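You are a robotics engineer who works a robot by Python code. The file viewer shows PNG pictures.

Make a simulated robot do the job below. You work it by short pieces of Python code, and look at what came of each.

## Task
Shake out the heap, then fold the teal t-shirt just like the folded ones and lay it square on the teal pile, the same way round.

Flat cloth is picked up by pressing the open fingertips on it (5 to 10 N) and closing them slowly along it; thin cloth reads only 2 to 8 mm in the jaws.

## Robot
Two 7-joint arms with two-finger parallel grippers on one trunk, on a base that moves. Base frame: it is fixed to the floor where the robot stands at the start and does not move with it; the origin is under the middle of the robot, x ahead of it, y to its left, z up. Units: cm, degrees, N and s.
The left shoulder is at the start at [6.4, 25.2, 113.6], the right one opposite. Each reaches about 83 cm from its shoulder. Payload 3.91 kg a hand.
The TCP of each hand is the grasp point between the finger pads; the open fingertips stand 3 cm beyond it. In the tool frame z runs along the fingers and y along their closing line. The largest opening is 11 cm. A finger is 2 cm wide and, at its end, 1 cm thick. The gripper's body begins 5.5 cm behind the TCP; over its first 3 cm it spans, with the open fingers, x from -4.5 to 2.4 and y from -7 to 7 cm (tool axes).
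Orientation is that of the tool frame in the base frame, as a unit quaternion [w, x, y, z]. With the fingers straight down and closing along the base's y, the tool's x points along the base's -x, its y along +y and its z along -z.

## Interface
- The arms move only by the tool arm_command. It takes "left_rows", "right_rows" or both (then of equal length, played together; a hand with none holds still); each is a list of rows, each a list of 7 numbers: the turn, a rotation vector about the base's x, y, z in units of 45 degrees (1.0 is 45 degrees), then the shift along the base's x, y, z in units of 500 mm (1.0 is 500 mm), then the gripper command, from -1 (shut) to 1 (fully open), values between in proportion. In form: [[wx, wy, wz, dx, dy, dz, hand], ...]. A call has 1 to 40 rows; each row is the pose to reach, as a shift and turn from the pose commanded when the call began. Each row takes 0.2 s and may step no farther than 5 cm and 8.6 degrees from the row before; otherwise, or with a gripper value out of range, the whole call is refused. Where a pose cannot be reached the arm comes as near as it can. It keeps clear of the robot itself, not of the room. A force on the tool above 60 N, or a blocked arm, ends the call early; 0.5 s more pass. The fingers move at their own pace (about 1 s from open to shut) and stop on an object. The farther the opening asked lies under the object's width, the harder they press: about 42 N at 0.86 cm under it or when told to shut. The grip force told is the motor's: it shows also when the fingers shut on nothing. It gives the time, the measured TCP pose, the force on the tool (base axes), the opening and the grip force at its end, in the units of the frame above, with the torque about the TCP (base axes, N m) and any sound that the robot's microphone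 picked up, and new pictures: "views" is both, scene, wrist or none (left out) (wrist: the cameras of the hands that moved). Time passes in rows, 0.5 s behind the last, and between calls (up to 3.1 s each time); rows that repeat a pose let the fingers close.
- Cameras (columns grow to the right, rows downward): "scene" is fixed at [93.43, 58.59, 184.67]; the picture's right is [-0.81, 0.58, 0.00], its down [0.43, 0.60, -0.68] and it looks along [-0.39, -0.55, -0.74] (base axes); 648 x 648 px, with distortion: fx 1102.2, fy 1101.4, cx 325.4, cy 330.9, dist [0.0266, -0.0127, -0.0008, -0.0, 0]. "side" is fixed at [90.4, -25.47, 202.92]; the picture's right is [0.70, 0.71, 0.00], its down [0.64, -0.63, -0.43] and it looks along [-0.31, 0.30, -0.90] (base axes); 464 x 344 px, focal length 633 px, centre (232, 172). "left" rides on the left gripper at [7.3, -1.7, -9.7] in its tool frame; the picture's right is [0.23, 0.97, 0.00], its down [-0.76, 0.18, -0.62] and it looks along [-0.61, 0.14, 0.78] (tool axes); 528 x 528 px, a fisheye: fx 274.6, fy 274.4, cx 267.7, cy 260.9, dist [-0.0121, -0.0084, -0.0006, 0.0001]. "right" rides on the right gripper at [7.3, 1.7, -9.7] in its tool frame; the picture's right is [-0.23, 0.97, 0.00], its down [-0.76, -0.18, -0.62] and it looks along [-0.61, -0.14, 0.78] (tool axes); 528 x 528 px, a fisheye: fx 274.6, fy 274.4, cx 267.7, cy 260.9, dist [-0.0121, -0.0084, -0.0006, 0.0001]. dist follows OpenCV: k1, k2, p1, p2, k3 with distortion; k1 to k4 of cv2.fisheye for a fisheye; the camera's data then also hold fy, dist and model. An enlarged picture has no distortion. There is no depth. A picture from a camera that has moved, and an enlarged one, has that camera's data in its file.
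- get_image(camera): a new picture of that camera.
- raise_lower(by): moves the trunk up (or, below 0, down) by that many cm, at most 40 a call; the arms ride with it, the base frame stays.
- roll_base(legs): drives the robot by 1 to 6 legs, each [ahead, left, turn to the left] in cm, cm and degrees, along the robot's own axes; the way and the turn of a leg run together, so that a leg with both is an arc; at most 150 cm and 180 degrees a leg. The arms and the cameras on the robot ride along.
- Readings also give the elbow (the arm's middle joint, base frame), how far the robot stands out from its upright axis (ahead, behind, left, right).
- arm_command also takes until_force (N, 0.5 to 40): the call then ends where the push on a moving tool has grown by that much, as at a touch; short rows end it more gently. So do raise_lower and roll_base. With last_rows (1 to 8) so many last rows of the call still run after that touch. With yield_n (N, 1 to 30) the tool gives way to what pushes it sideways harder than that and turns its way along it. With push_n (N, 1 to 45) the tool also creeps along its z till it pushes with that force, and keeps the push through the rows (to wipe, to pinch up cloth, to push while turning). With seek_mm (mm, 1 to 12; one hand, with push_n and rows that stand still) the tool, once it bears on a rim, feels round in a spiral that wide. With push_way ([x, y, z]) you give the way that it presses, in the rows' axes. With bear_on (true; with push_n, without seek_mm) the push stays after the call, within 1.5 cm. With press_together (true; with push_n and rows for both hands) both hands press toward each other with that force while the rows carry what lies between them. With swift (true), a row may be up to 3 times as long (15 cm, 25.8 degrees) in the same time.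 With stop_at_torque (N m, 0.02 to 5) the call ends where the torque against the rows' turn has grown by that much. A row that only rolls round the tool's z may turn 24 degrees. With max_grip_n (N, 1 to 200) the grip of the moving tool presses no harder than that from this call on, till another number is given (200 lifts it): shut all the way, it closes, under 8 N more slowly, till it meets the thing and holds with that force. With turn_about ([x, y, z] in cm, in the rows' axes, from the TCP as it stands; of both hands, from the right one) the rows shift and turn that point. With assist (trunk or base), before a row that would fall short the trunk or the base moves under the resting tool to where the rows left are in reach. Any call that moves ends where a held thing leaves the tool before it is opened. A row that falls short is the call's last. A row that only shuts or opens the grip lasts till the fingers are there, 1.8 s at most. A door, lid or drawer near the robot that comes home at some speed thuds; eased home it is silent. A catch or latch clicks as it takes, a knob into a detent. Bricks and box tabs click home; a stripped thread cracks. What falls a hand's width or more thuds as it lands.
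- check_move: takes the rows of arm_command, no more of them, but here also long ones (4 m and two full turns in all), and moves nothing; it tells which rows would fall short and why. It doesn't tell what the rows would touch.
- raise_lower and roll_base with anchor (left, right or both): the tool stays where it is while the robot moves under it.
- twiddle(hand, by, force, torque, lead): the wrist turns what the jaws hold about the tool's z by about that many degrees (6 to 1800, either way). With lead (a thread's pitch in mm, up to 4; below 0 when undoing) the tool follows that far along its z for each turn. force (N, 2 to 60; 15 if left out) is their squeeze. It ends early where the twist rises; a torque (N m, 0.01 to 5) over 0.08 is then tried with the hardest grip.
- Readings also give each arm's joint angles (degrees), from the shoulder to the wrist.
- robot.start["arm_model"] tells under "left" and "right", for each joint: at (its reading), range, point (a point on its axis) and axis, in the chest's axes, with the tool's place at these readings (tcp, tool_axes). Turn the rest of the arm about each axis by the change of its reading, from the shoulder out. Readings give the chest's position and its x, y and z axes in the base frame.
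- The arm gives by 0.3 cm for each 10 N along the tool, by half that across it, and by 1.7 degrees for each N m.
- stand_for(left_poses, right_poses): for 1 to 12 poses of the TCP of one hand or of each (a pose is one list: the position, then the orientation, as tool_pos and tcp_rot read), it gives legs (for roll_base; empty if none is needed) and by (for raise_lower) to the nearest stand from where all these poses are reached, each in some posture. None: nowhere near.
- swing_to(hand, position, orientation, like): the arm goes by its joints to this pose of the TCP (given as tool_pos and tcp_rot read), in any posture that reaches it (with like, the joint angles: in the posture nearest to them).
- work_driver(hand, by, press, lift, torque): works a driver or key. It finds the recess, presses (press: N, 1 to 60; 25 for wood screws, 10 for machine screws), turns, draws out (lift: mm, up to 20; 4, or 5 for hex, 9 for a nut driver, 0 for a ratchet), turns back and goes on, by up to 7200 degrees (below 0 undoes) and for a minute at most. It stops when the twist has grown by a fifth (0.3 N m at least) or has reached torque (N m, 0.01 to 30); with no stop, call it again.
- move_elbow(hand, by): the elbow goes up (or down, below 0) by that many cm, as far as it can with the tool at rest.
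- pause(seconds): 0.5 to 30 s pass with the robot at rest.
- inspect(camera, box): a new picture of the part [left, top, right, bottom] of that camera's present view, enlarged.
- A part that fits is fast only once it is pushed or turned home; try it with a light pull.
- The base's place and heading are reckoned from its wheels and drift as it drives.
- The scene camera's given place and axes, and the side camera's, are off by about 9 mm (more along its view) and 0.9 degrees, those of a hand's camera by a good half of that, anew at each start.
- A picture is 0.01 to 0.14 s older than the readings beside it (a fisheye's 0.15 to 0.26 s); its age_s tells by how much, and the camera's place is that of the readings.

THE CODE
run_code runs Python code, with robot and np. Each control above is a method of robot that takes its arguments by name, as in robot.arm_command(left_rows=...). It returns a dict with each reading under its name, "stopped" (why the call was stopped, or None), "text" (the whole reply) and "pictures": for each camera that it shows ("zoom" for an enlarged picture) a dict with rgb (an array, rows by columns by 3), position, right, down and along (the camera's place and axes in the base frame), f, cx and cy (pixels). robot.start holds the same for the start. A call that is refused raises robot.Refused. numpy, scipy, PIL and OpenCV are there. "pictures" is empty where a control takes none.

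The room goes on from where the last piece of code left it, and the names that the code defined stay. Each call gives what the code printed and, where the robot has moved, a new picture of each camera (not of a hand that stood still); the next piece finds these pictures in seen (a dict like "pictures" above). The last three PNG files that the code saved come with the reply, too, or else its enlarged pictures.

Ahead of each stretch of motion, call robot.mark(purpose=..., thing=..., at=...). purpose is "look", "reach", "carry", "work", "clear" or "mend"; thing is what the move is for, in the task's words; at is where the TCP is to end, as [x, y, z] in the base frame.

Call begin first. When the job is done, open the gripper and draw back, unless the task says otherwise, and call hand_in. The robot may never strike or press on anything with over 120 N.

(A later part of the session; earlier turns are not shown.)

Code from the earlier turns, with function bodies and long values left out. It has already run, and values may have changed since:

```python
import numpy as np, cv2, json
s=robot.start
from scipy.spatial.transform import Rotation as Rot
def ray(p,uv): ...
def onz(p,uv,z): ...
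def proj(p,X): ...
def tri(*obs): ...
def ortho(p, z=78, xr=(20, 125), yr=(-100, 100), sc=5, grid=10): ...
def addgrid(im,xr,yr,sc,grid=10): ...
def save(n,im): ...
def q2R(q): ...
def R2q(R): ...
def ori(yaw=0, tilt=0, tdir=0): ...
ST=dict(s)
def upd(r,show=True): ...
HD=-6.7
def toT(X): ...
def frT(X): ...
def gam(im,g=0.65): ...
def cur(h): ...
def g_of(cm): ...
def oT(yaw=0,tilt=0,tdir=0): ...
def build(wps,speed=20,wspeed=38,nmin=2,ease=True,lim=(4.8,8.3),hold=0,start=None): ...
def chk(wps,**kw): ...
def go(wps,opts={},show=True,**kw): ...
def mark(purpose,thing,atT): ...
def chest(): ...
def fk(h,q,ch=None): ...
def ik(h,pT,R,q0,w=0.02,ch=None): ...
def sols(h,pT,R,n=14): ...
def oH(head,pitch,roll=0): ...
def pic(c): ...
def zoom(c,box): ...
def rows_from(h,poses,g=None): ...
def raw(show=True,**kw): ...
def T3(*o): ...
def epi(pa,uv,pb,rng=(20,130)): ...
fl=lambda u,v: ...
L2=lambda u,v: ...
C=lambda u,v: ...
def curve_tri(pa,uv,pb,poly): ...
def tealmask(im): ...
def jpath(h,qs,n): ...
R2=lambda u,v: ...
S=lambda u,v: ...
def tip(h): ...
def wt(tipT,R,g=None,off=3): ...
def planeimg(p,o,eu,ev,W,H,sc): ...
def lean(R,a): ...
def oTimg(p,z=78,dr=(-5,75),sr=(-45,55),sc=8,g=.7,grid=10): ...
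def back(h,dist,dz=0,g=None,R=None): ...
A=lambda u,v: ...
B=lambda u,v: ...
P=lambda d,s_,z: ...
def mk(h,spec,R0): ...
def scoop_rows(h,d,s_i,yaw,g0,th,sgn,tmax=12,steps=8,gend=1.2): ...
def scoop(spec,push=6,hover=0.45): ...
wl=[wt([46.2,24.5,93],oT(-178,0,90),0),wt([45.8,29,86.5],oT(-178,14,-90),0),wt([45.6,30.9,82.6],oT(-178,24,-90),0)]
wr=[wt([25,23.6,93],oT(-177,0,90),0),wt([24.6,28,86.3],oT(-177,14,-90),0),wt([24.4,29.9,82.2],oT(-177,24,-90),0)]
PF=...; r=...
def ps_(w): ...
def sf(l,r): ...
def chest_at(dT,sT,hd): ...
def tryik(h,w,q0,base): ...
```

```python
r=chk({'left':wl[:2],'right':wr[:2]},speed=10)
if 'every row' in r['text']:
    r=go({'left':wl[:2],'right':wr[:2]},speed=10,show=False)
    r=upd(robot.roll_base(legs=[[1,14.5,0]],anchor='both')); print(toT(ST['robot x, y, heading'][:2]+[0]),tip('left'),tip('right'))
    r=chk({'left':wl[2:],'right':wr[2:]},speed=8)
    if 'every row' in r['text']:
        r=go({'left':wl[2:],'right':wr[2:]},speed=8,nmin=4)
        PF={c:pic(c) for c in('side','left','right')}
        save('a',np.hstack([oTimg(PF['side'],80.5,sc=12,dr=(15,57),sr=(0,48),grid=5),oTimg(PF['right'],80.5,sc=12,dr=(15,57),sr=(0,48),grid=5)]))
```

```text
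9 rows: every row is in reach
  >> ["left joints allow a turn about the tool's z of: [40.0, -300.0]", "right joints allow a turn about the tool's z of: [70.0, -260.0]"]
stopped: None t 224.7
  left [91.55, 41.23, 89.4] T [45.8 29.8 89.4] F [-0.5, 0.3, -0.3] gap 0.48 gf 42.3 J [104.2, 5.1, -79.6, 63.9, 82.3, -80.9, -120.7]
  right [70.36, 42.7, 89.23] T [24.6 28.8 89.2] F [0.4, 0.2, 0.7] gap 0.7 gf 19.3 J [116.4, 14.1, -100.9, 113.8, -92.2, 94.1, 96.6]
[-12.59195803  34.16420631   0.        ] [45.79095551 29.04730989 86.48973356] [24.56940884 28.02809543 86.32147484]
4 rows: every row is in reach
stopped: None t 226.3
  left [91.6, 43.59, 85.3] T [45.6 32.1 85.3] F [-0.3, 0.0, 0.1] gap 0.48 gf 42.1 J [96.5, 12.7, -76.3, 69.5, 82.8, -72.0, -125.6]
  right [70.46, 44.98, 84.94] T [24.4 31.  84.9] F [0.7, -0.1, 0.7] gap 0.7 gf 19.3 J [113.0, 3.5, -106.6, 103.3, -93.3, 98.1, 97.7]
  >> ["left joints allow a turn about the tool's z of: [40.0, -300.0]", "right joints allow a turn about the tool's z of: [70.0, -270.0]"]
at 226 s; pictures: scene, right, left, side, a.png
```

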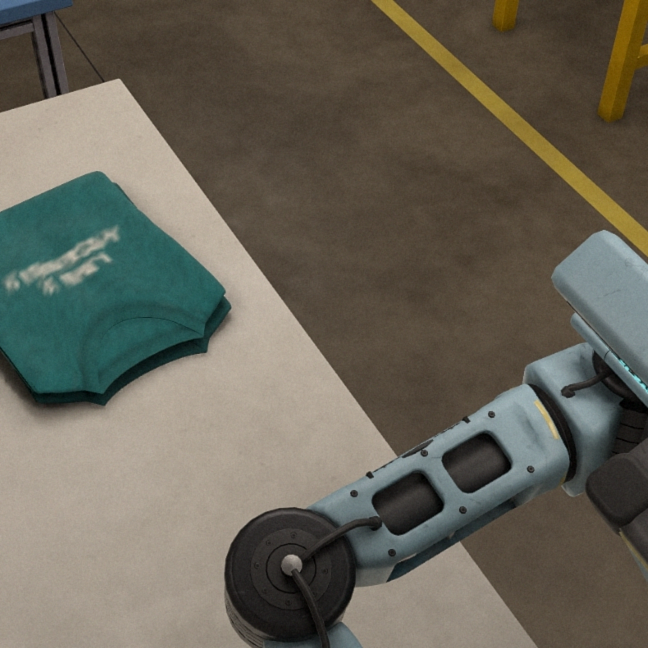

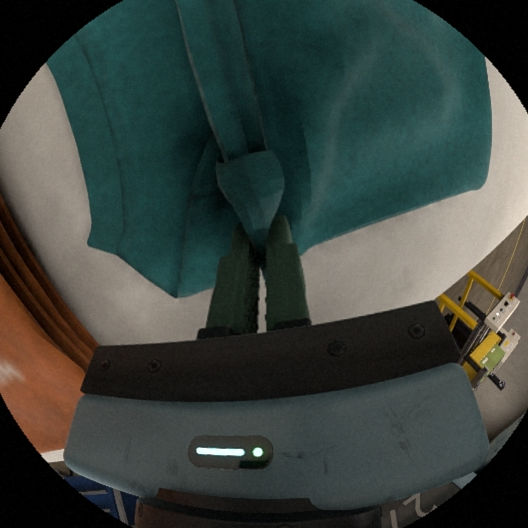

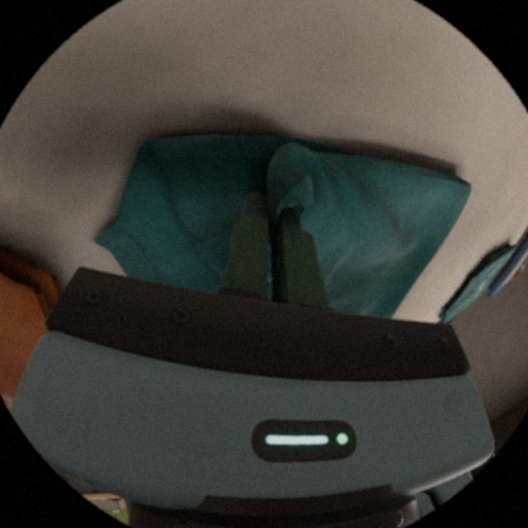

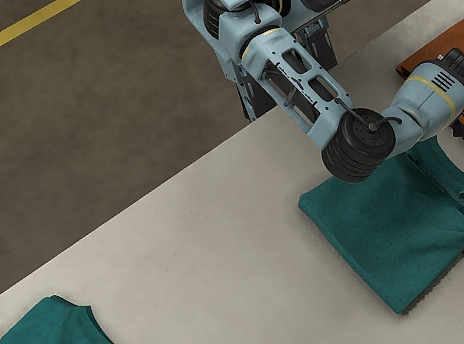

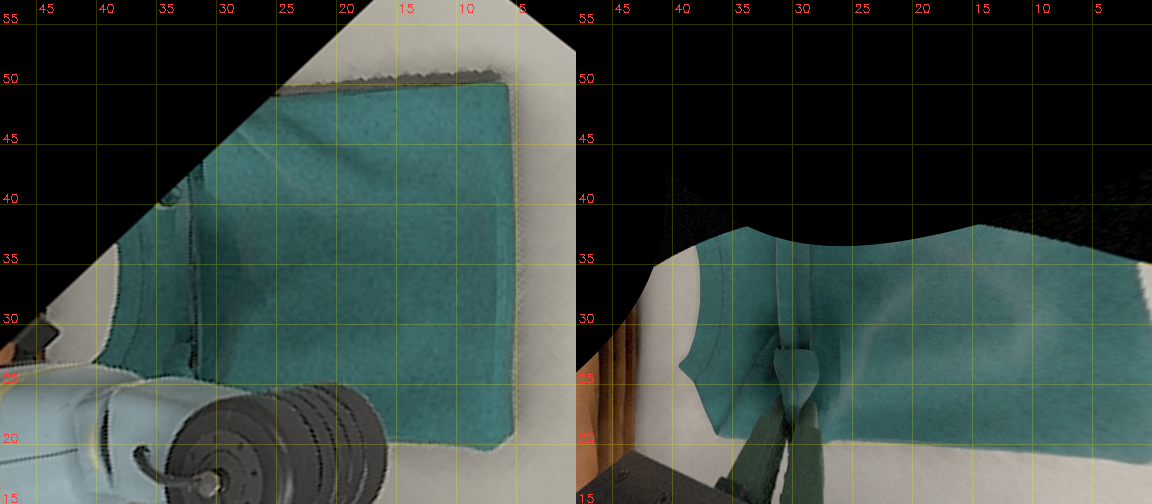

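```python
def mk2(h,yaw,d,spec):
    rows=rows_from(h,[wt([d,s_,z],oT(yaw,t,-90))[:2] for s_,z,t,g in spec])
    for rr,x in zip(rows,spec): rr[6]=g_of(x[3])
    return rows
mark('clear','hem of the teal t-shirt',[35,36,85])
sp=[(0.5,-0.1,19,1.9),(1.1,-0.3,13,3.0),(1.7,-0.5,6,4.0),(2.2,-0.6,0,4.2)]
lr=mk2('left',-178,45.6,[(30.9+a,82.6+b,t,g) for a,b,t,g in sp]); rr_=mk2('right',-177,24.4,[(29.9+a,82.2+b,t,g) for a,b,t,g in sp])
r=raw(left_rows=lr,right_rows=rr_)
save('a',np.hstack([gam(zoom('left',[160,80,380,300])['rgb'],.5),gam(zoom('right',[150,90,370,310])['rgb'],.7)]))
```

```text
stopped: None t 228.1
  left [91.78, 44.59, 85.13] T [45.6 33.1 85.1] F [-0.1, 0.6, 0.5] gap 4.06 gf 0.1 J [103.4, 3.0, -85.3, 60.6, 76.4, -86.7, -120.3]
  right [70.59, 46.08, 84.69] T [24.4 32.1 84.7] F [-0.2, 0.1, 1.4] gap 3.97 gf 0.2 J [109.0, 16.2, -100.8, 113.7, -101.7, 81.6, 95.8]
at 228 s; pictures: scene, right, left, side, a.png
```

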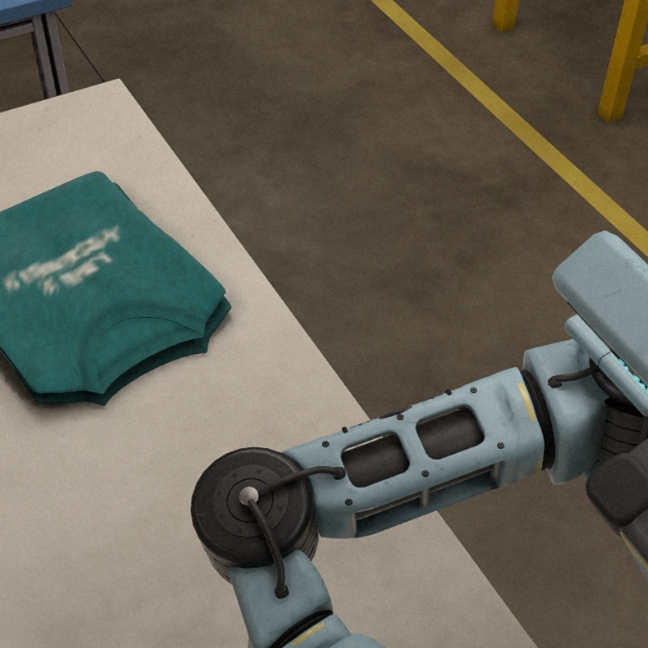

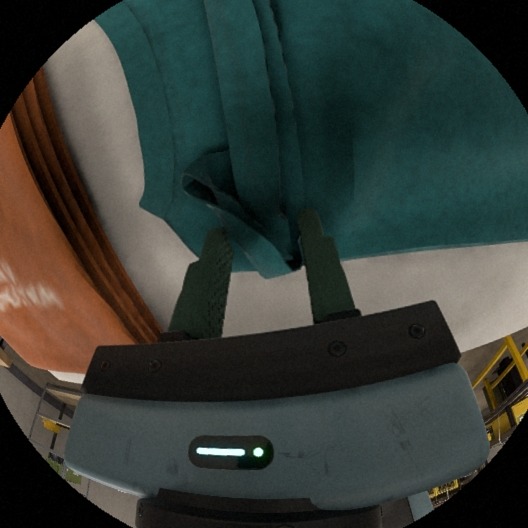

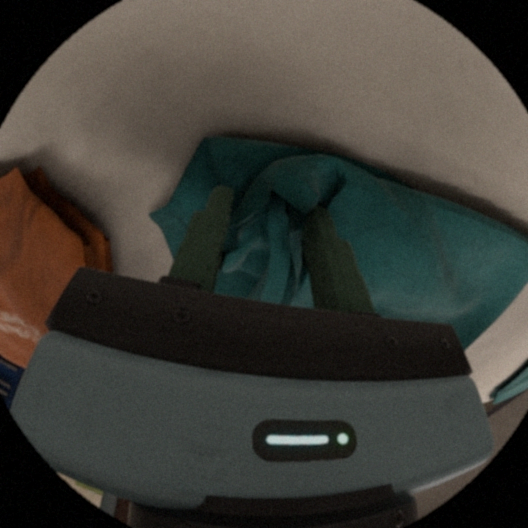

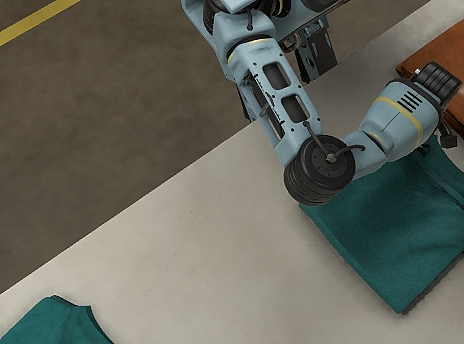

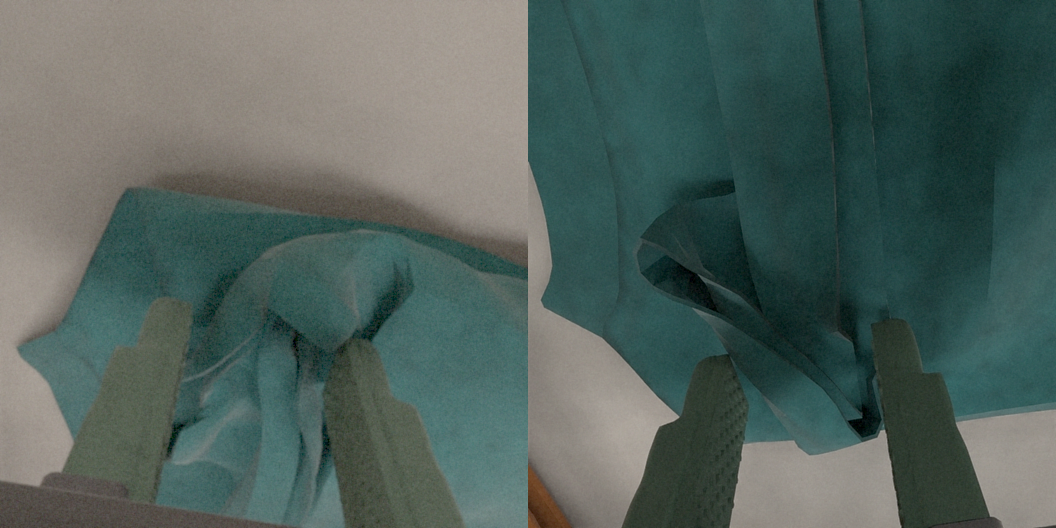

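```python
mark('work','hem of the teal t-shirt',[35,39,85])
sp=[(0.7,0.1,-6,4.2),(1.8,0.15,-11,4.2),(3.1,0.1,-12,4.2),(4.4,0.0,-12,4.2),(5.5,-0.1,-12,4.2),(6.3,0.3,-12,4.2),(6.6,1.8,-10,4.5),(6.0,4.5,-5,5.5),(5,7,1,6.5),(4.3,8.3,4,7.5)]
lr=mk2('left',-178,45.6,[(33.1+a,82.1+b,t,g) for a,b,t,g in sp]); rr_=mk2('right',-177,24.4,[(32.1+a,81.7+b,t,g) for a,b,t,g in sp])
c=robot.check_move(left_rows=lr,right_rows=rr_); print(c['text'])
if 'every row' in c['text']:
    r=raw(left_rows=lr,right_rows=rr_)
    PF={c:pic(c) for c in('side','left','right')}
    save('a',np.hstack([gam(zoom('left',[170,70,400,300])['rgb'],.5),gam(zoom('right',[130,20,400,290])['rgb'],.7)]))
    save('b',np.hstack([oTimg(PF['left'],80.5,sc=14,g=.55,dr=(17,57),sr=(8,46),grid=5),oTimg(PF['right'],80.5,sc=14,dr=(17,57),sr=(8,46),grid=5)]))
```

```text
every row is in reach
stopped: None t 230.7
  left [92.23, 49.02, 93.33] T [45.6 37.6 93.3] F [0.2, 0.1, -0.2] gap 7.49 gf 0.0 J [109.4, 13.1, -81.0, 72.3, 83.1, -91.6, -119.3]
  right [71.12, 50.53, 92.96] T [24.4 36.6 93. ] F [-0.2, 0.3, 1.0] gap 7.46 gf 0.0 J [116.7, 7.0, -93.4, 108.3, -90.5, 90.8, 98.0]
at 231 s; pictures: scene, right, left, side, a.png, b.png
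```

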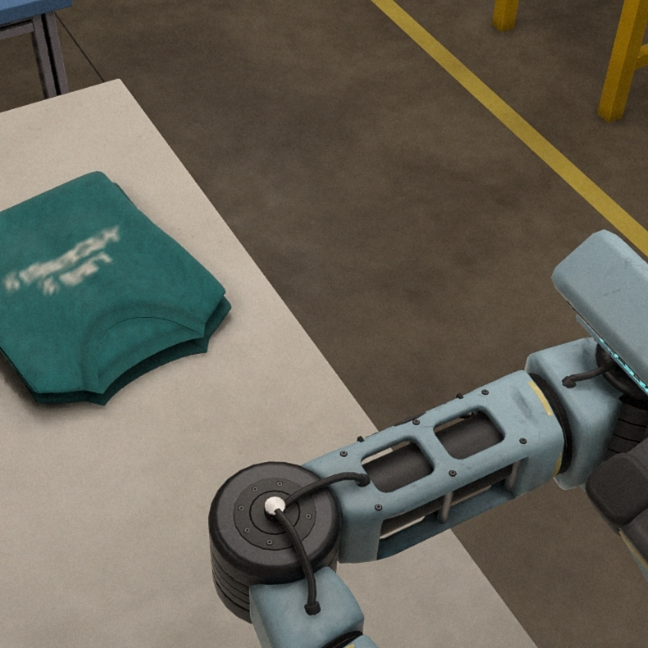

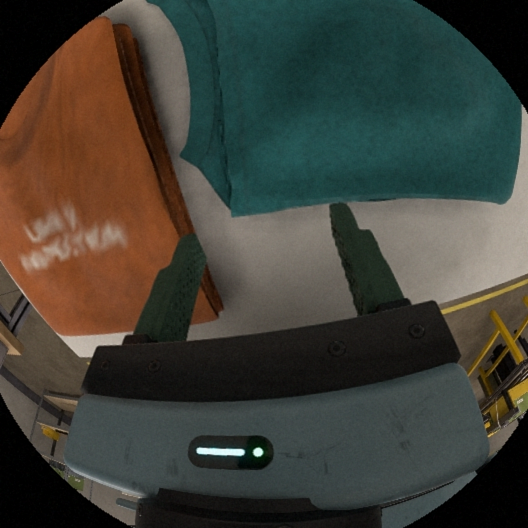

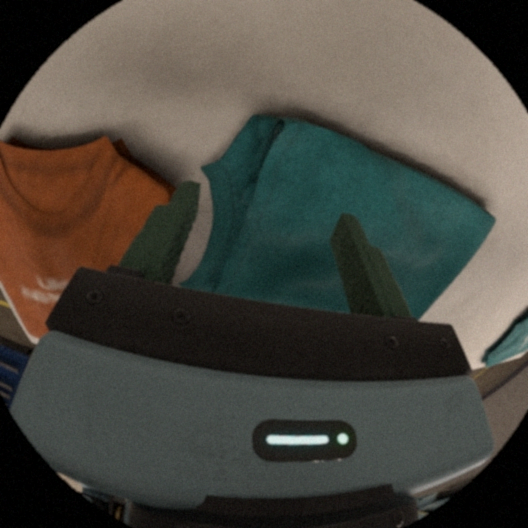

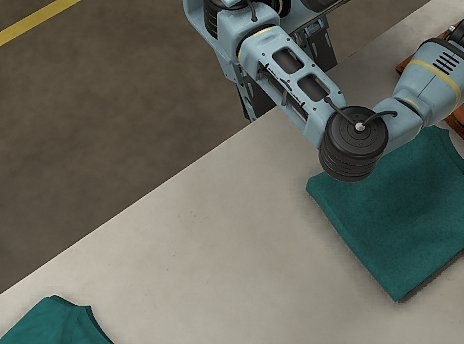

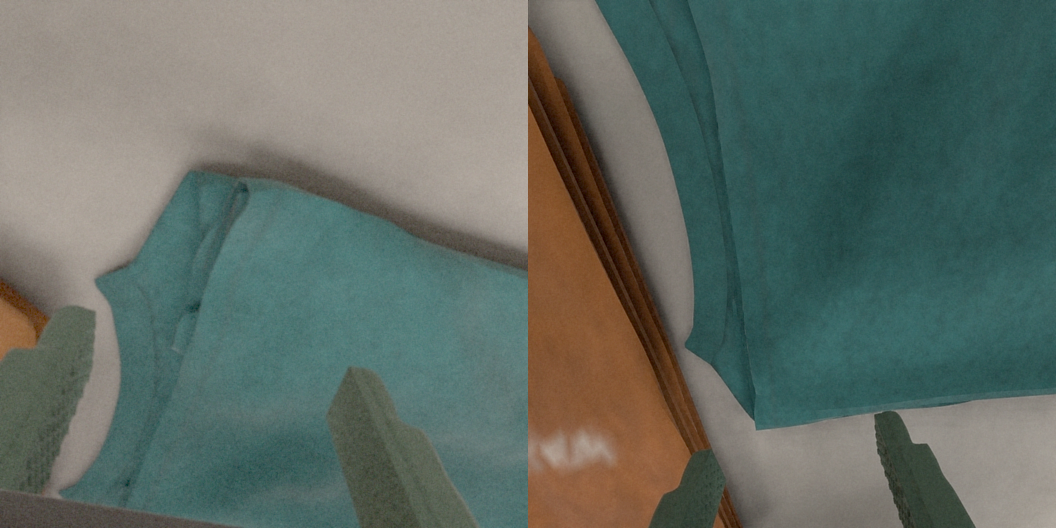

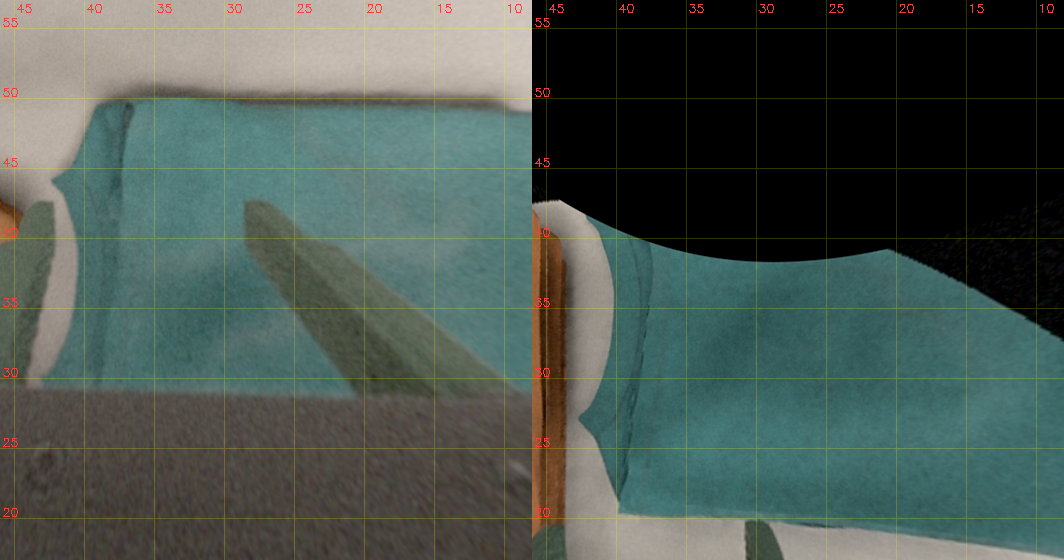

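```python
save('a',oTimg(PF['side'],81,sc=12,dr=(15,57),sr=(0,48),grid=5))
def slide_w(c,th,lnL,lnR,z,g=3.0):
    a=np.array([np.cos(np.radians(th)),np.sin(np.radians(th))]); b=np.array([a[1],-a[0]]); c=np.array(c,float)
    out={}
    for h,v,ln in(('left',9.5,lnL),('right',-9.5,lnR)):
        p=c+5*a+v*b; out[h]=wt([p[0],p[1],z],oT(th-90-180,ln,th-90),g)
    return out
base=(-26,18,0)
keys=[((35,23.5),89,26,16),((29,18),115,18,10),((19,16),150,6,2),((8.3,16),180,0,0)]
qL=ST['left_joint angles'];qR=ST['right_joint angles']
for c,th,a,b in keys:
    w=slide_w(c,th,a,b,80.8); print(th,tryik('left',w['left'],qL,base),'|',tryik('right',w['right'],qR,base))
for base in((-44,16,0),(-50,16,0)):
    print(base,tryik('left',wt([-1,26.5,80],oT(-90,75,0)),[60,50,-40,110,60,-50,-40],base),'|',tryik('right',wt([-1,5.5,80],oT(-90,75,0)),[60,50,-40,110,-100,40,-30],base))
```

```text
89 left err 0.0 q [ 104.   15.  -90.   61.   60.  -64. -127.] el [ 12.  49. 106.] | right err 0.0 q [ 111.   -7. -104.   75. -109.   75.   88.] el [ 13.  -0. 109.]
115 left err 0.0 q [103.  15. -89.  76.  59. -83. -92.] el [ 12.  49. 106.] | right err 0.0 q [ 111.   15. -104.  106. -109.   73.   70.] el [ 13. -13. 110.]
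150 left err 0.0 q [ 94.  24. -82. 105.  65. -98. -42.] el [  9.  54. 102.] | right err 0.0 q [ 113.   28. -107.  124. -105.   74.   39.] el [ 11. -20. 111.]
180 left err 0.0 q [  74.   25.  -73.  133.   57. -112.    6.] el [ 4. 55. 93.] | right err 0.0 q [ 118.   31. -116.  137. -109.   73.   19.] el [ 10. -22. 113.]
(-44, 16, 0) left err 0.0 q [ 34.  30. -67. 125. -53. -75. -13.] el [-33.  56.  84.] | right err 3.9 q [ -10.  -20.  -10.  123. -161.   11. -131.] el [-54.   3.  87.]
(-50, 16, 0) left err 0.0 q [ 40.  28. -63. 118. -46. -70. -14.] el [-35.  54.  84.] | right err 4.8 q [   2.  -20.   -6.  116. -161.   16. -129.] el [-54.   3.  84.]
at 231 s; pictures: a.png
```

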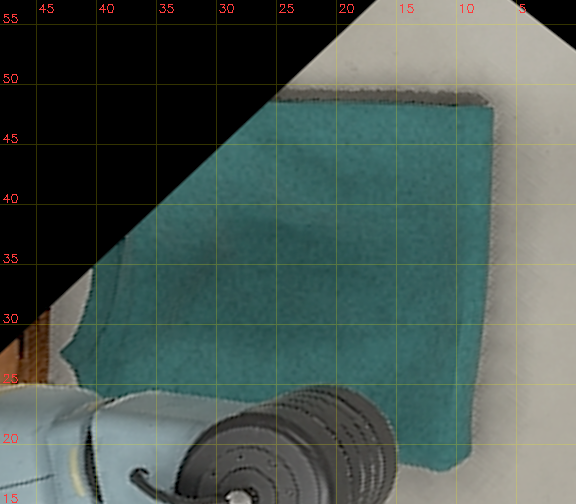

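```python
def oC(tilt,inw): 
    # jaws close up-down, fingers forward with tilt from vertical, swung inward about the closing axis
    R=oT(-90,tilt,0); ax=R.apply([0,1,0]); ax=ax*np.sign(ax[2]); return Rot.from_rotvec(ax*np.radians(inw))*R
for base in((-44,16,0),(-52,16,0)):
  for tilt in(55,70):
    for inw in(20,35,50):
        print(base,tilt,inw,tryik('right',wt([-2,5.5,80],oC(tilt,inw)),[90,60,-90,115,-110,40,-30],base),'|',tryik('left',wt([-2,26.5,80],oC(tilt,-inw)),[50,50,-50,115,20,-50,-30],base))
```

```text
(-44, 16, 0) 55 20 right err 1.8 q [   1.  -20.   -2.  135. -161.   62. -119.] el [-49.   2.  84.] | left err 0.0 q [ 36.  42. -55. 136. -10. -61. -26.] el [-32.  62.  88.]
(-44, 16, 0) 55 35 right err 0.0 q [  20.   39.  -31.  132. -161.   41.  -58.] el [-39. -29.  87.] | left err 0.0 q [ 35.  51. -51. 132.   4. -37. -30.] el [-33.  66.  91.]
(-44, 16, 0) 55 50 right err 0.0 q [  44.   59.  -59.  124. -156.   13.  -42.] el [-30. -36.  95.] | left err 0.0 q [ 46.  59. -61. 124.  20. -12. -37.] el [-30.  68.  96.]
(-44, 16, 0) 70 20 right err 0.0 q [  -4.   -8.  -11.  131. -161.   35. -115.] el [-52.  -4.  84.] | left err 0.0 q [ 24.  39. -51. 131. -36. -47. -22.] el [-37.  61.  86.]
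(-44, 16, 0) 70 35 right err 0.0 q [   9.   30.  -24.  128. -161.   24.  -79.] el [-44. -25.  85.] | left err 0.0 q [ 19.  43. -40. 128. -14. -24. -36.] el [-39.  63.  88.]
(-44, 16, 0) 70 50 right err 0.0 q [  29.   52.  -46.  122. -156.    5.  -63.] el [-35. -34.  92.] | left err 0.0 q [ 31.  53. -48. 122.   5.  -4. -43.] el [-34.  67.  92.]
(-52, 16, 0) 55 20 right err 2.3 q [  17.  -18.    1.  124. -161.   64. -115.] el [-48.   1.  82.] | left err 0.0 q [ 47.  39. -54. 124.   1. -57. -29.] el [-35.  60.  89.]
(-52, 16, 0) 55 35 right err 0.0 q [  46.   46.  -51.  120. -161.   35.  -40.] el [-36. -31.  91.] | left err 0.0 q [ 49.  47. -54. 120.  17. -34. -36.] el [-35.  64.  92.]
(-52, 16, 0) 55 50 right err 0.0 q [  66.   55.  -75.  111. -139.    7.  -48.] el [-31. -35.  98.] | left err 0.0 q [ 69.  55. -78. 111.  29.  -6. -36.] el [-31.  67.  98.]
(-52, 16, 0) 70 20 right err 0.0 q [  11.  -10.   -7.  121. -161.   40. -114.] el [-52.  -3.  81.] | left err 0.0 q [ 35.  36. -49. 121. -23. -43. -27.] el [-40.  59.  86.]
(-52, 16, 0) 70 35 right err 0.0 q [  27.   33.  -32.  117. -161.   24.  -69.] el [-43. -26.  85.] | left err 0.0 q [ 36.  42. -45. 117.  -4. -22. -37.] el [-40.  62.  88.]
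(-52, 16, 0) 70 50 right err 0.0 q [  50.   51.  -60.  109. -145.    1.  -63.] el [-35. -33.  93.] | left err 0.0 q [ 51.  51. -61. 109.  11.  -1. -39.] el [-35.  65.  93.]
at 231 s; pictures: none, as the robot has not moved
```

```python
mark('reach','the folded teal t-shirt',[34.6,30,84])
r=upd(robot.roll_base(legs=[[-13.5,-16,0.4]]),False); r=upd(robot.pause(seconds=0.6),False); print(toT(ST['robot x, y, heading'][:2]+[0]),ST['robot x, y, heading'])
w0=slide_w((34.4,25.2),87.5,26,16,83.6); w00=slide_w((32,23),87.5,18,10,88)
keys=[((33,21.5),96,23,14),((28,18),118,17,9),((19,16),150,6,2),((8.3,16),180,-3,-3)]
W={h:[slide_w(c,th,a,b,80.9)[h] for c,th,a,b in keys] for h in('left','right')}
r=chk({h:[w00[h],w0[h],slide_w((34.4,25.2),87.5,26,16,80.9)[h]]+W[h] for h in W},speed=14)
if 'every row' in r['text']:
    r=go({h:[w00[h],w0[h]] for h in W},speed=14)
    PF={c:pic(c) for c in('side','left','right')}
    save('b',np.hstack([oTimg(PF['left'],81,sc=12,g=.55,dr=(17,57),sr=(4,46),grid=5),oTimg(PF['right'],81,sc=12,dr=(17,57),sr=(4,46),grid=5)]))
```

```text
[-25.85325476  18.22816826   0.        ] [19.05, 38.12, -6.5]
24 rows: every row is in reach
stopped: None t 235.3
  left [88.66, 41.69, 86.31] T [42.9 29.9 86.3] F [-0.1, -0.7, 0.8] gap 2.98 gf 0.0 J [104.8, 19.1, -88.3, 67.7, 60.2, -66.6, -128.4]
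  right [70.33, 44.6, 86.54] T [24.3 30.6 86.5] F [-0.6, 0.5, 1.3] gap 3.04 gf 0.1 J [111.7, -9.5, -100.3, 73.2, -108.0, 78.7, 88.9]
  >> ["left joints allow a turn about the tool's z of: [50.0, -130.0]", "right joints allow a turn about the tool's z of: [110.0, -10.0]"]
at 235 s; pictures: scene, right, left, side, b.png
```

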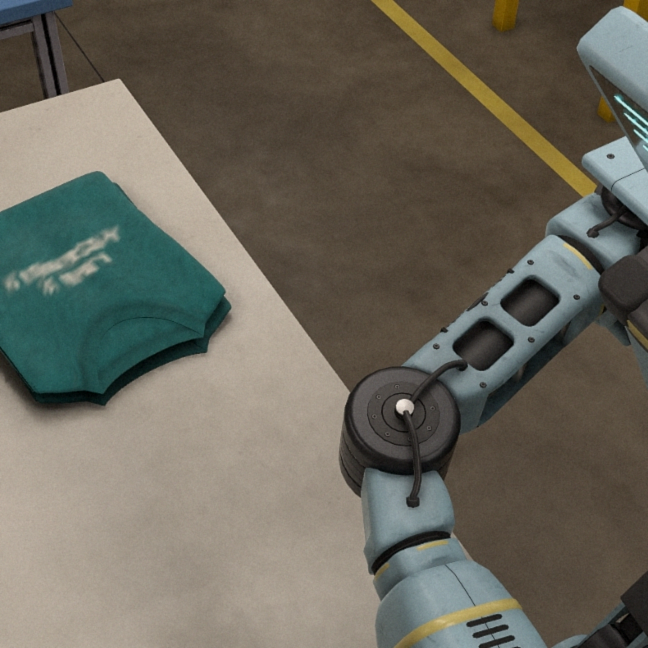

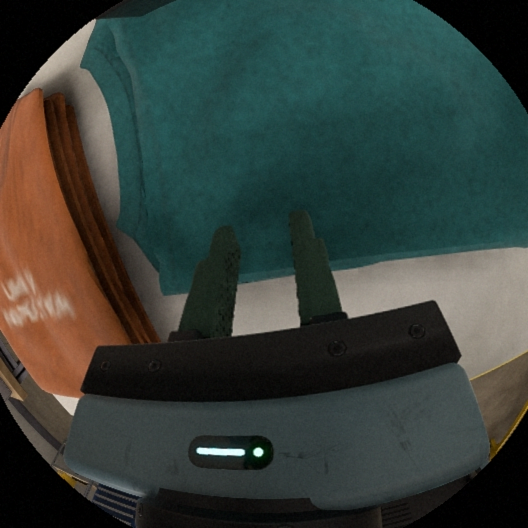

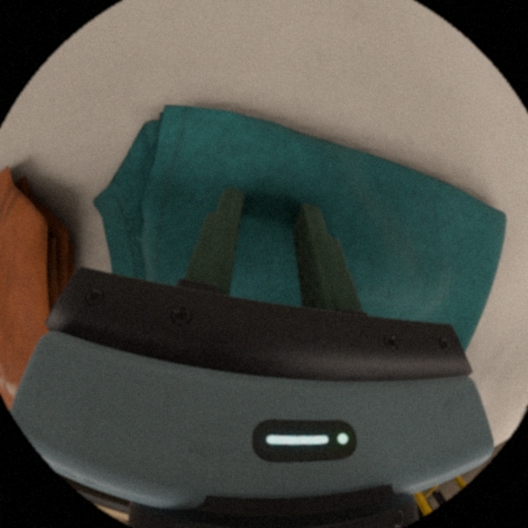

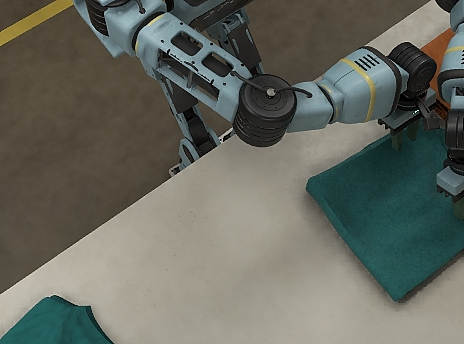

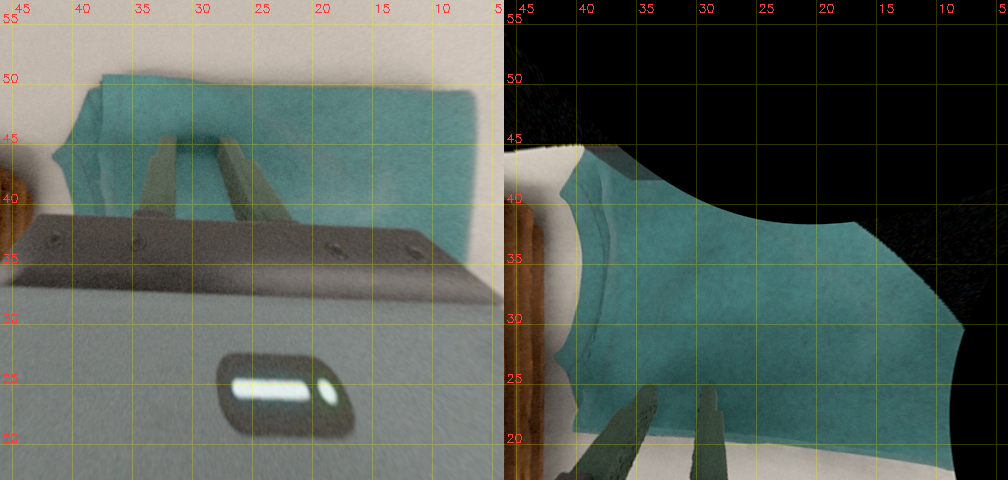

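```python
def sw(c,th,a,b,zL,zR):
    return {'left':slide_w(c,th,a,b,zL+np.sin(np.radians(abs(a))))['left'],'right':slide_w(c,th,a,b,zR+np.sin(np.radians(abs(b))))['right']}
mark('work','the folded teal t-shirt',[3.3,16,84])
w=sw((34.4,25.2),87.5,26,16,81.5,81.0)
r=go({h:[w[h]] for h in w},speed=4,nmin=4)
ws=[sw(*k,81.5,81.0) for k in (((33,21.5),96,23,14),((28,18),118,17,9))]
rows=build({h:[x[h] for x in ws] for h in w},speed=9,wspeed=20)
rows={k:[[0,0,0,0,0,0,v[0][6]]]*4+v for k,v in rows.items()}
r=raw(**rows,push_n=3.5,push_way=[0,0,-1]); print(tip('left'),tip('right'))
```

```text
stopped: None t 236.9
  left [88.55, 41.63, 84.63] T [42.8 29.8 84.6] F [0.1, -0.5, 1.5] gap 2.98 gf 0.0 J [103.3, 18.6, -88.7, 66.6, 59.2, -65.1, -128.2]
  right [70.3, 44.63, 84.09] T [24.3 30.7 84.1] F [-0.7, 0.7, 1.6] gap 3.04 gf 0.1 J [109.5, -10.1, -102.2, 71.9, -110.1, 76.9, 89.3]
  >> ["left joints allow a turn about the tool's z of: [50.0, -160.0]", "right joints allow a turn about the tool's z of: [110.0, -30.0]"]
stopped: None t 240.0
  left [78.75, 39.52, 84.02] T [33.3 26.6 84. ] F [1.0, -0.9, 2.7] gap 2.98 gf 0.1 J [100.6, 16.9, -86.5, 80.4, 57.7, -86.7, -87.5]
  right [61.42, 32.64, 83.71] T [16.9 17.7 83.7] F [0.4, 0.6, 3.1] gap 3.04 gf 0.0 J [111.7, 15.9, -104.7, 107.7, -108.2, 72.7, 67.8]
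[34.06544537 26.99850122 81.15567508] [17.27928937 17.95212359 80.74689526]
at 240 s; pictures: scene, right, left, side
```

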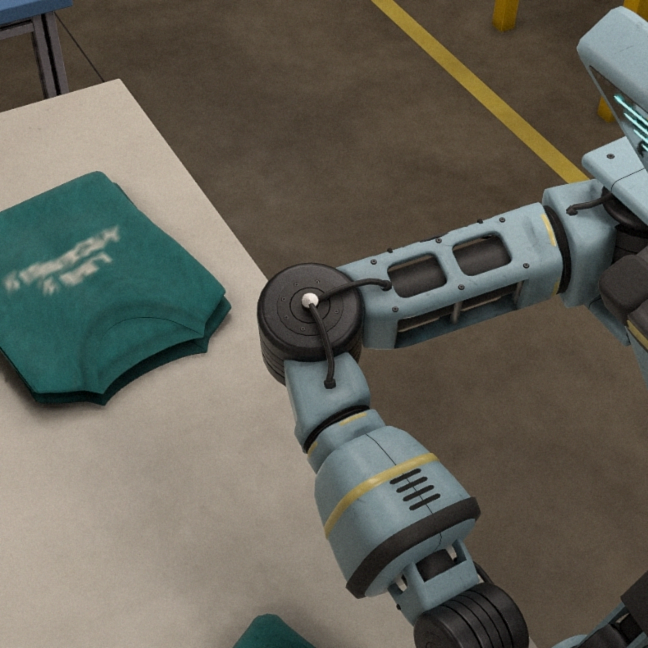

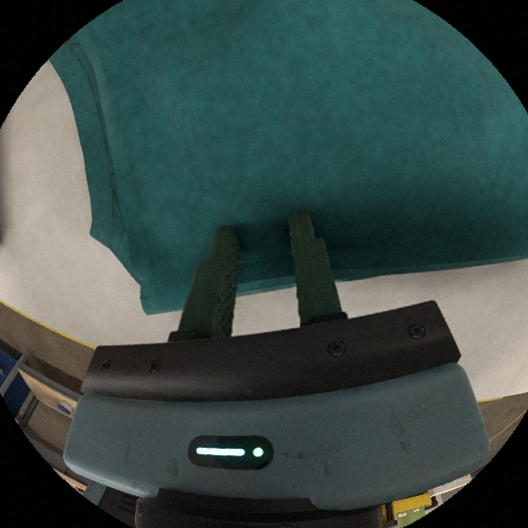

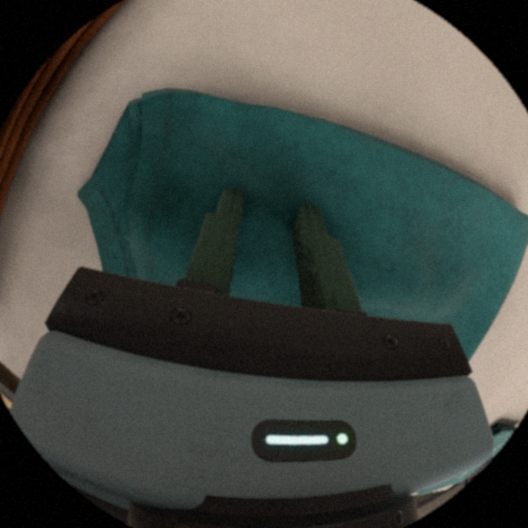

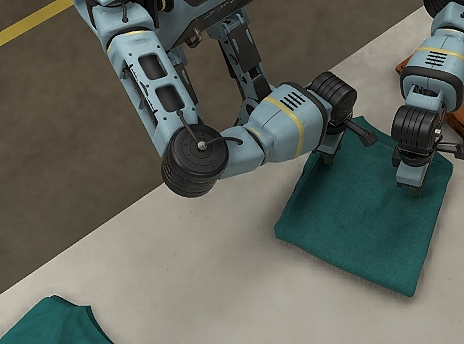

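```python
ws=[sw(*k,80.85,80.6) for k in (((20,16.3),150,6,2),((12,16),174,0,-1),((8.1,16),180,-3,-3))]
wp={h:[x[h] for x in ws] for h in w}
r=chk(wp,speed=9,wspeed=20)
if 'every row' in r['text']:
    r=go(wp,opts=dict(push_n=3.5,push_way=[0,0,-1]),speed=9,wspeed=20); print(tip('left'),tip('right'))
    PF={c:pic(c) for c in('side','left','right')}
    save('a',oTimg(PF['side'],81,sc=12,dr=(-15,35),sr=(-8,40),grid=5))
```

```text
19 rows: every row is in reach
stopped: None t 244.4
  left [48.71, 42.13, 84.01] T [ 3.1 25.7 84. ] F [1.5, -0.4, 4.5] gap 2.98 gf 0.7 J [76.0, 28.3, -76.0, 135.4, 58.5, -106.0, 7.2]
  right [46.44, 23.24, 83.72] T [ 3.1  6.6 83.7] F [0.7, 0.8, 3.4] gap 3.04 gf 0.1 J [115.7, 28.4, -114.2, 136.9, -107.9, 76.9, 21.2]
  >> ["left joints allow a turn about the tool's z of: [190.0, -170.0]", "right joints allow a turn about the tool's z of: [170.0, -200.0]"]
[ 3.14644275 25.50186119 81.0148022 ] [ 3.0820702   6.48809052 80.7241295 ]
at 246 s; pictures: scene, right, left, side, a.png
```

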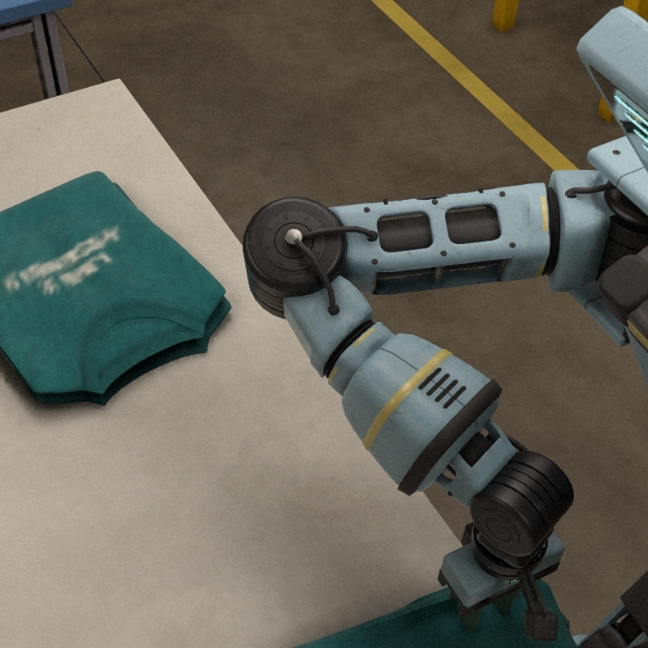

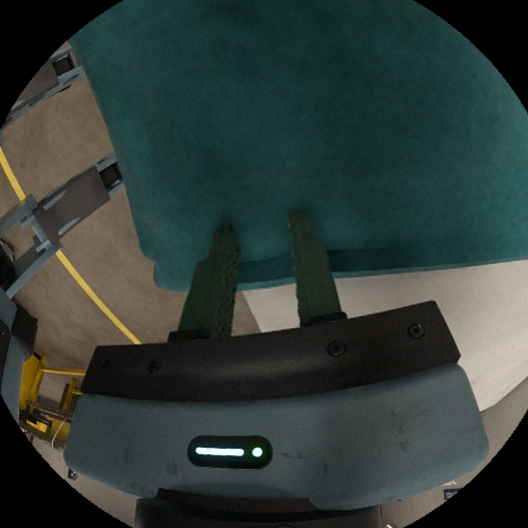

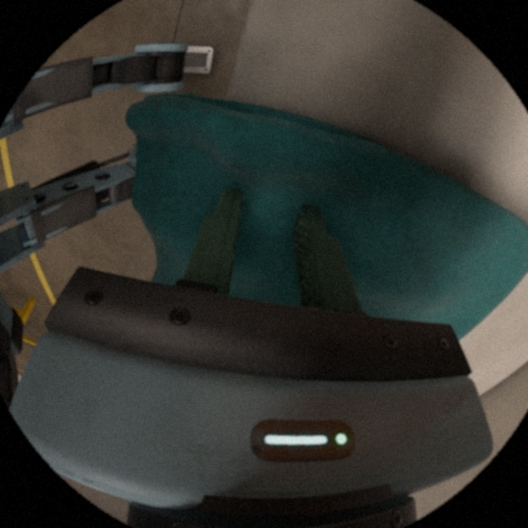

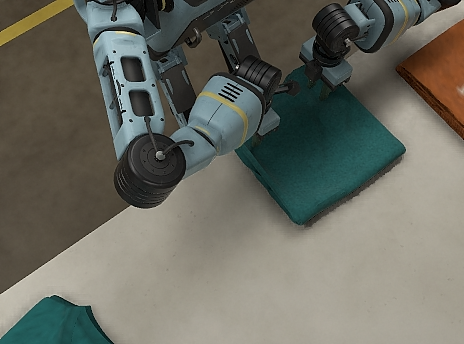

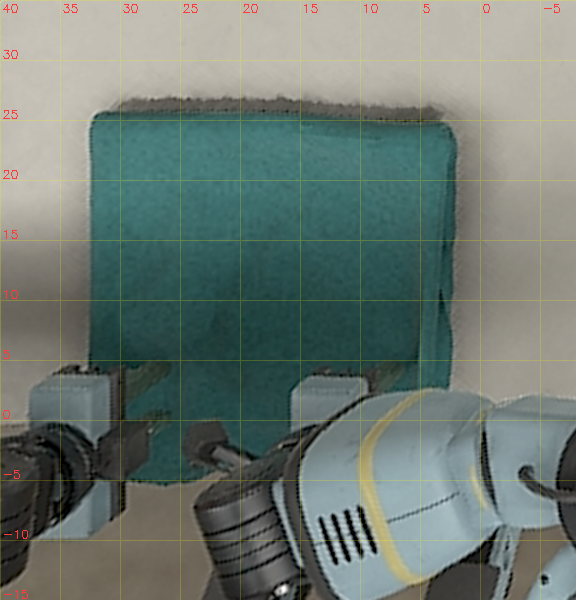

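```python
mark('clear','the folded teal t-shirt',[-17,16,95])
wl=[wt([3.3,25.8,85],oT(-90,0,0),4),wt([5,30,91],oT(-90,0,0),7)]; wr=[wt([3.3,6.2,85],oT(-90,0,0),4),wt([5,0,91],oT(-90,0,0),7)]
r=chk({'left':wl,'right':wr},speed=12)
if 'every row' in r['text']:
    r=go({'left':wl,'right':wr},speed=12,show=False)
    r=upd(robot.roll_base(legs=[[-24,-2,0]]),False); r=upd(robot.pause(seconds=0.6)); print(toT(ST['robot x, y, heading'][:2]+[0]),ST['robot x, y, heading'])
    PF={c:pic(c) for c in('side','left','right','scene')}
    Zs=zoom('side',[215,45,415,235]); save('a',cv2.resize(gam(Zs['rgb'],.7),None,fx=1.8,fy=1.8))
```

```text
6 rows: every row is in reach
  >> ["left joints allow a turn about the tool's z of: [180.0, -160.0]", "right joints allow a turn about the tool's z of: [0.0, 0.0]"]
stopped: None t 250.7
  left [26.82, 47.08, 93.8] T [-19.2  28.   93.8] F [0.1, 0.1, 0.2] gap 6.98 gf 0.0 J [104.8, 35.7, -80.9, 139.5, 85.5, -99.0, 12.7]
  right [23.54, 17.36, 93.91] T [-19.   -1.9  93.9] F [-0.3, 0.3, 1.1] gap 7.04 gf 0.1 J [129.4, 48.6, -105.7, 143.7, -89.6, 79.7, 4.1]
[-49.71555719  15.9082926    0.        ] [-4.92, 38.6, -6.8]
at 251 s; pictures: scene, right, left, side, a.png
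```

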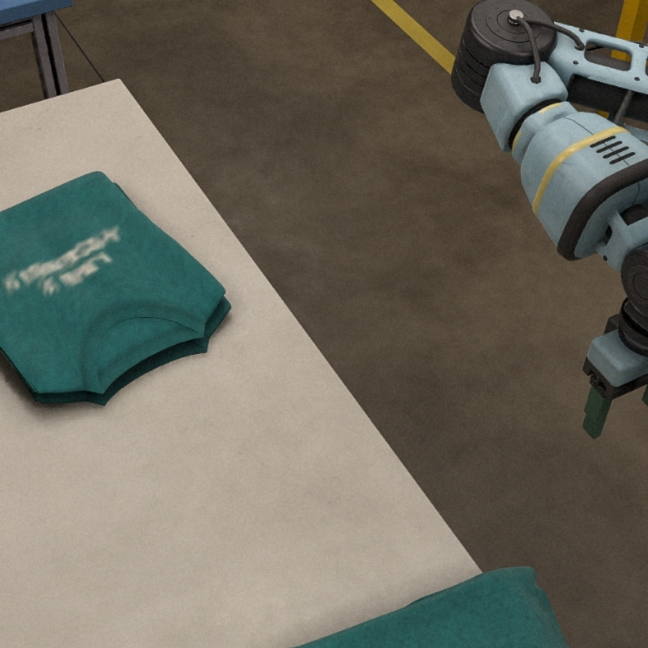

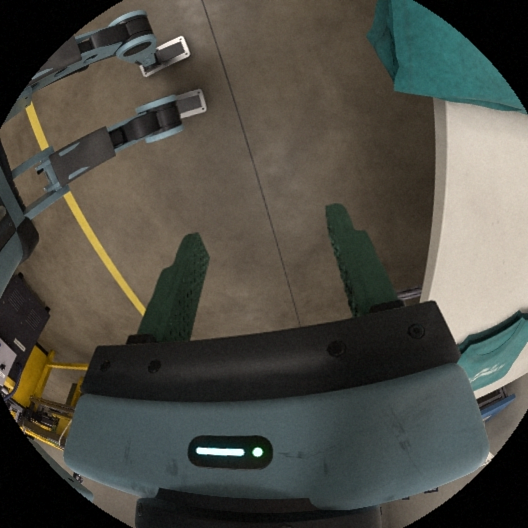

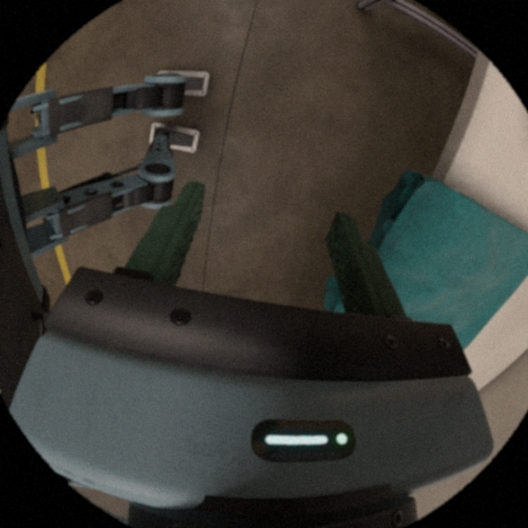

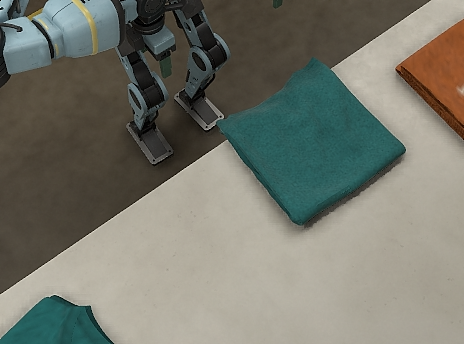

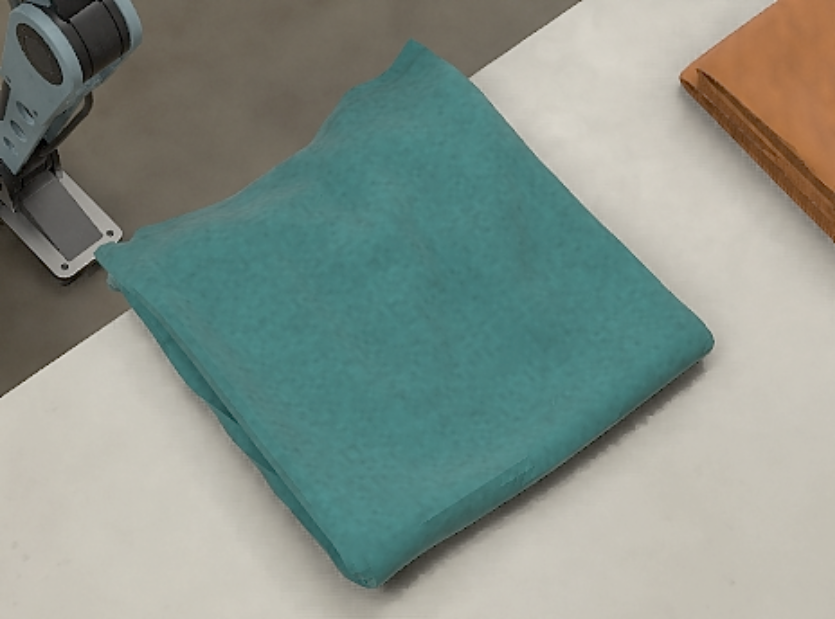

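```python
import inspect as _i
for c in ('scene','side','left','right'):
    PF[c]=pic(c)
save('a.png',PF['scene']['rgb']); save('b.png',PF['left']['rgb']); save('c.png',PF['right']['rgb'])
```

```text
at 251 s; pictures: a.png.png, b.png.png, c.png.png
```

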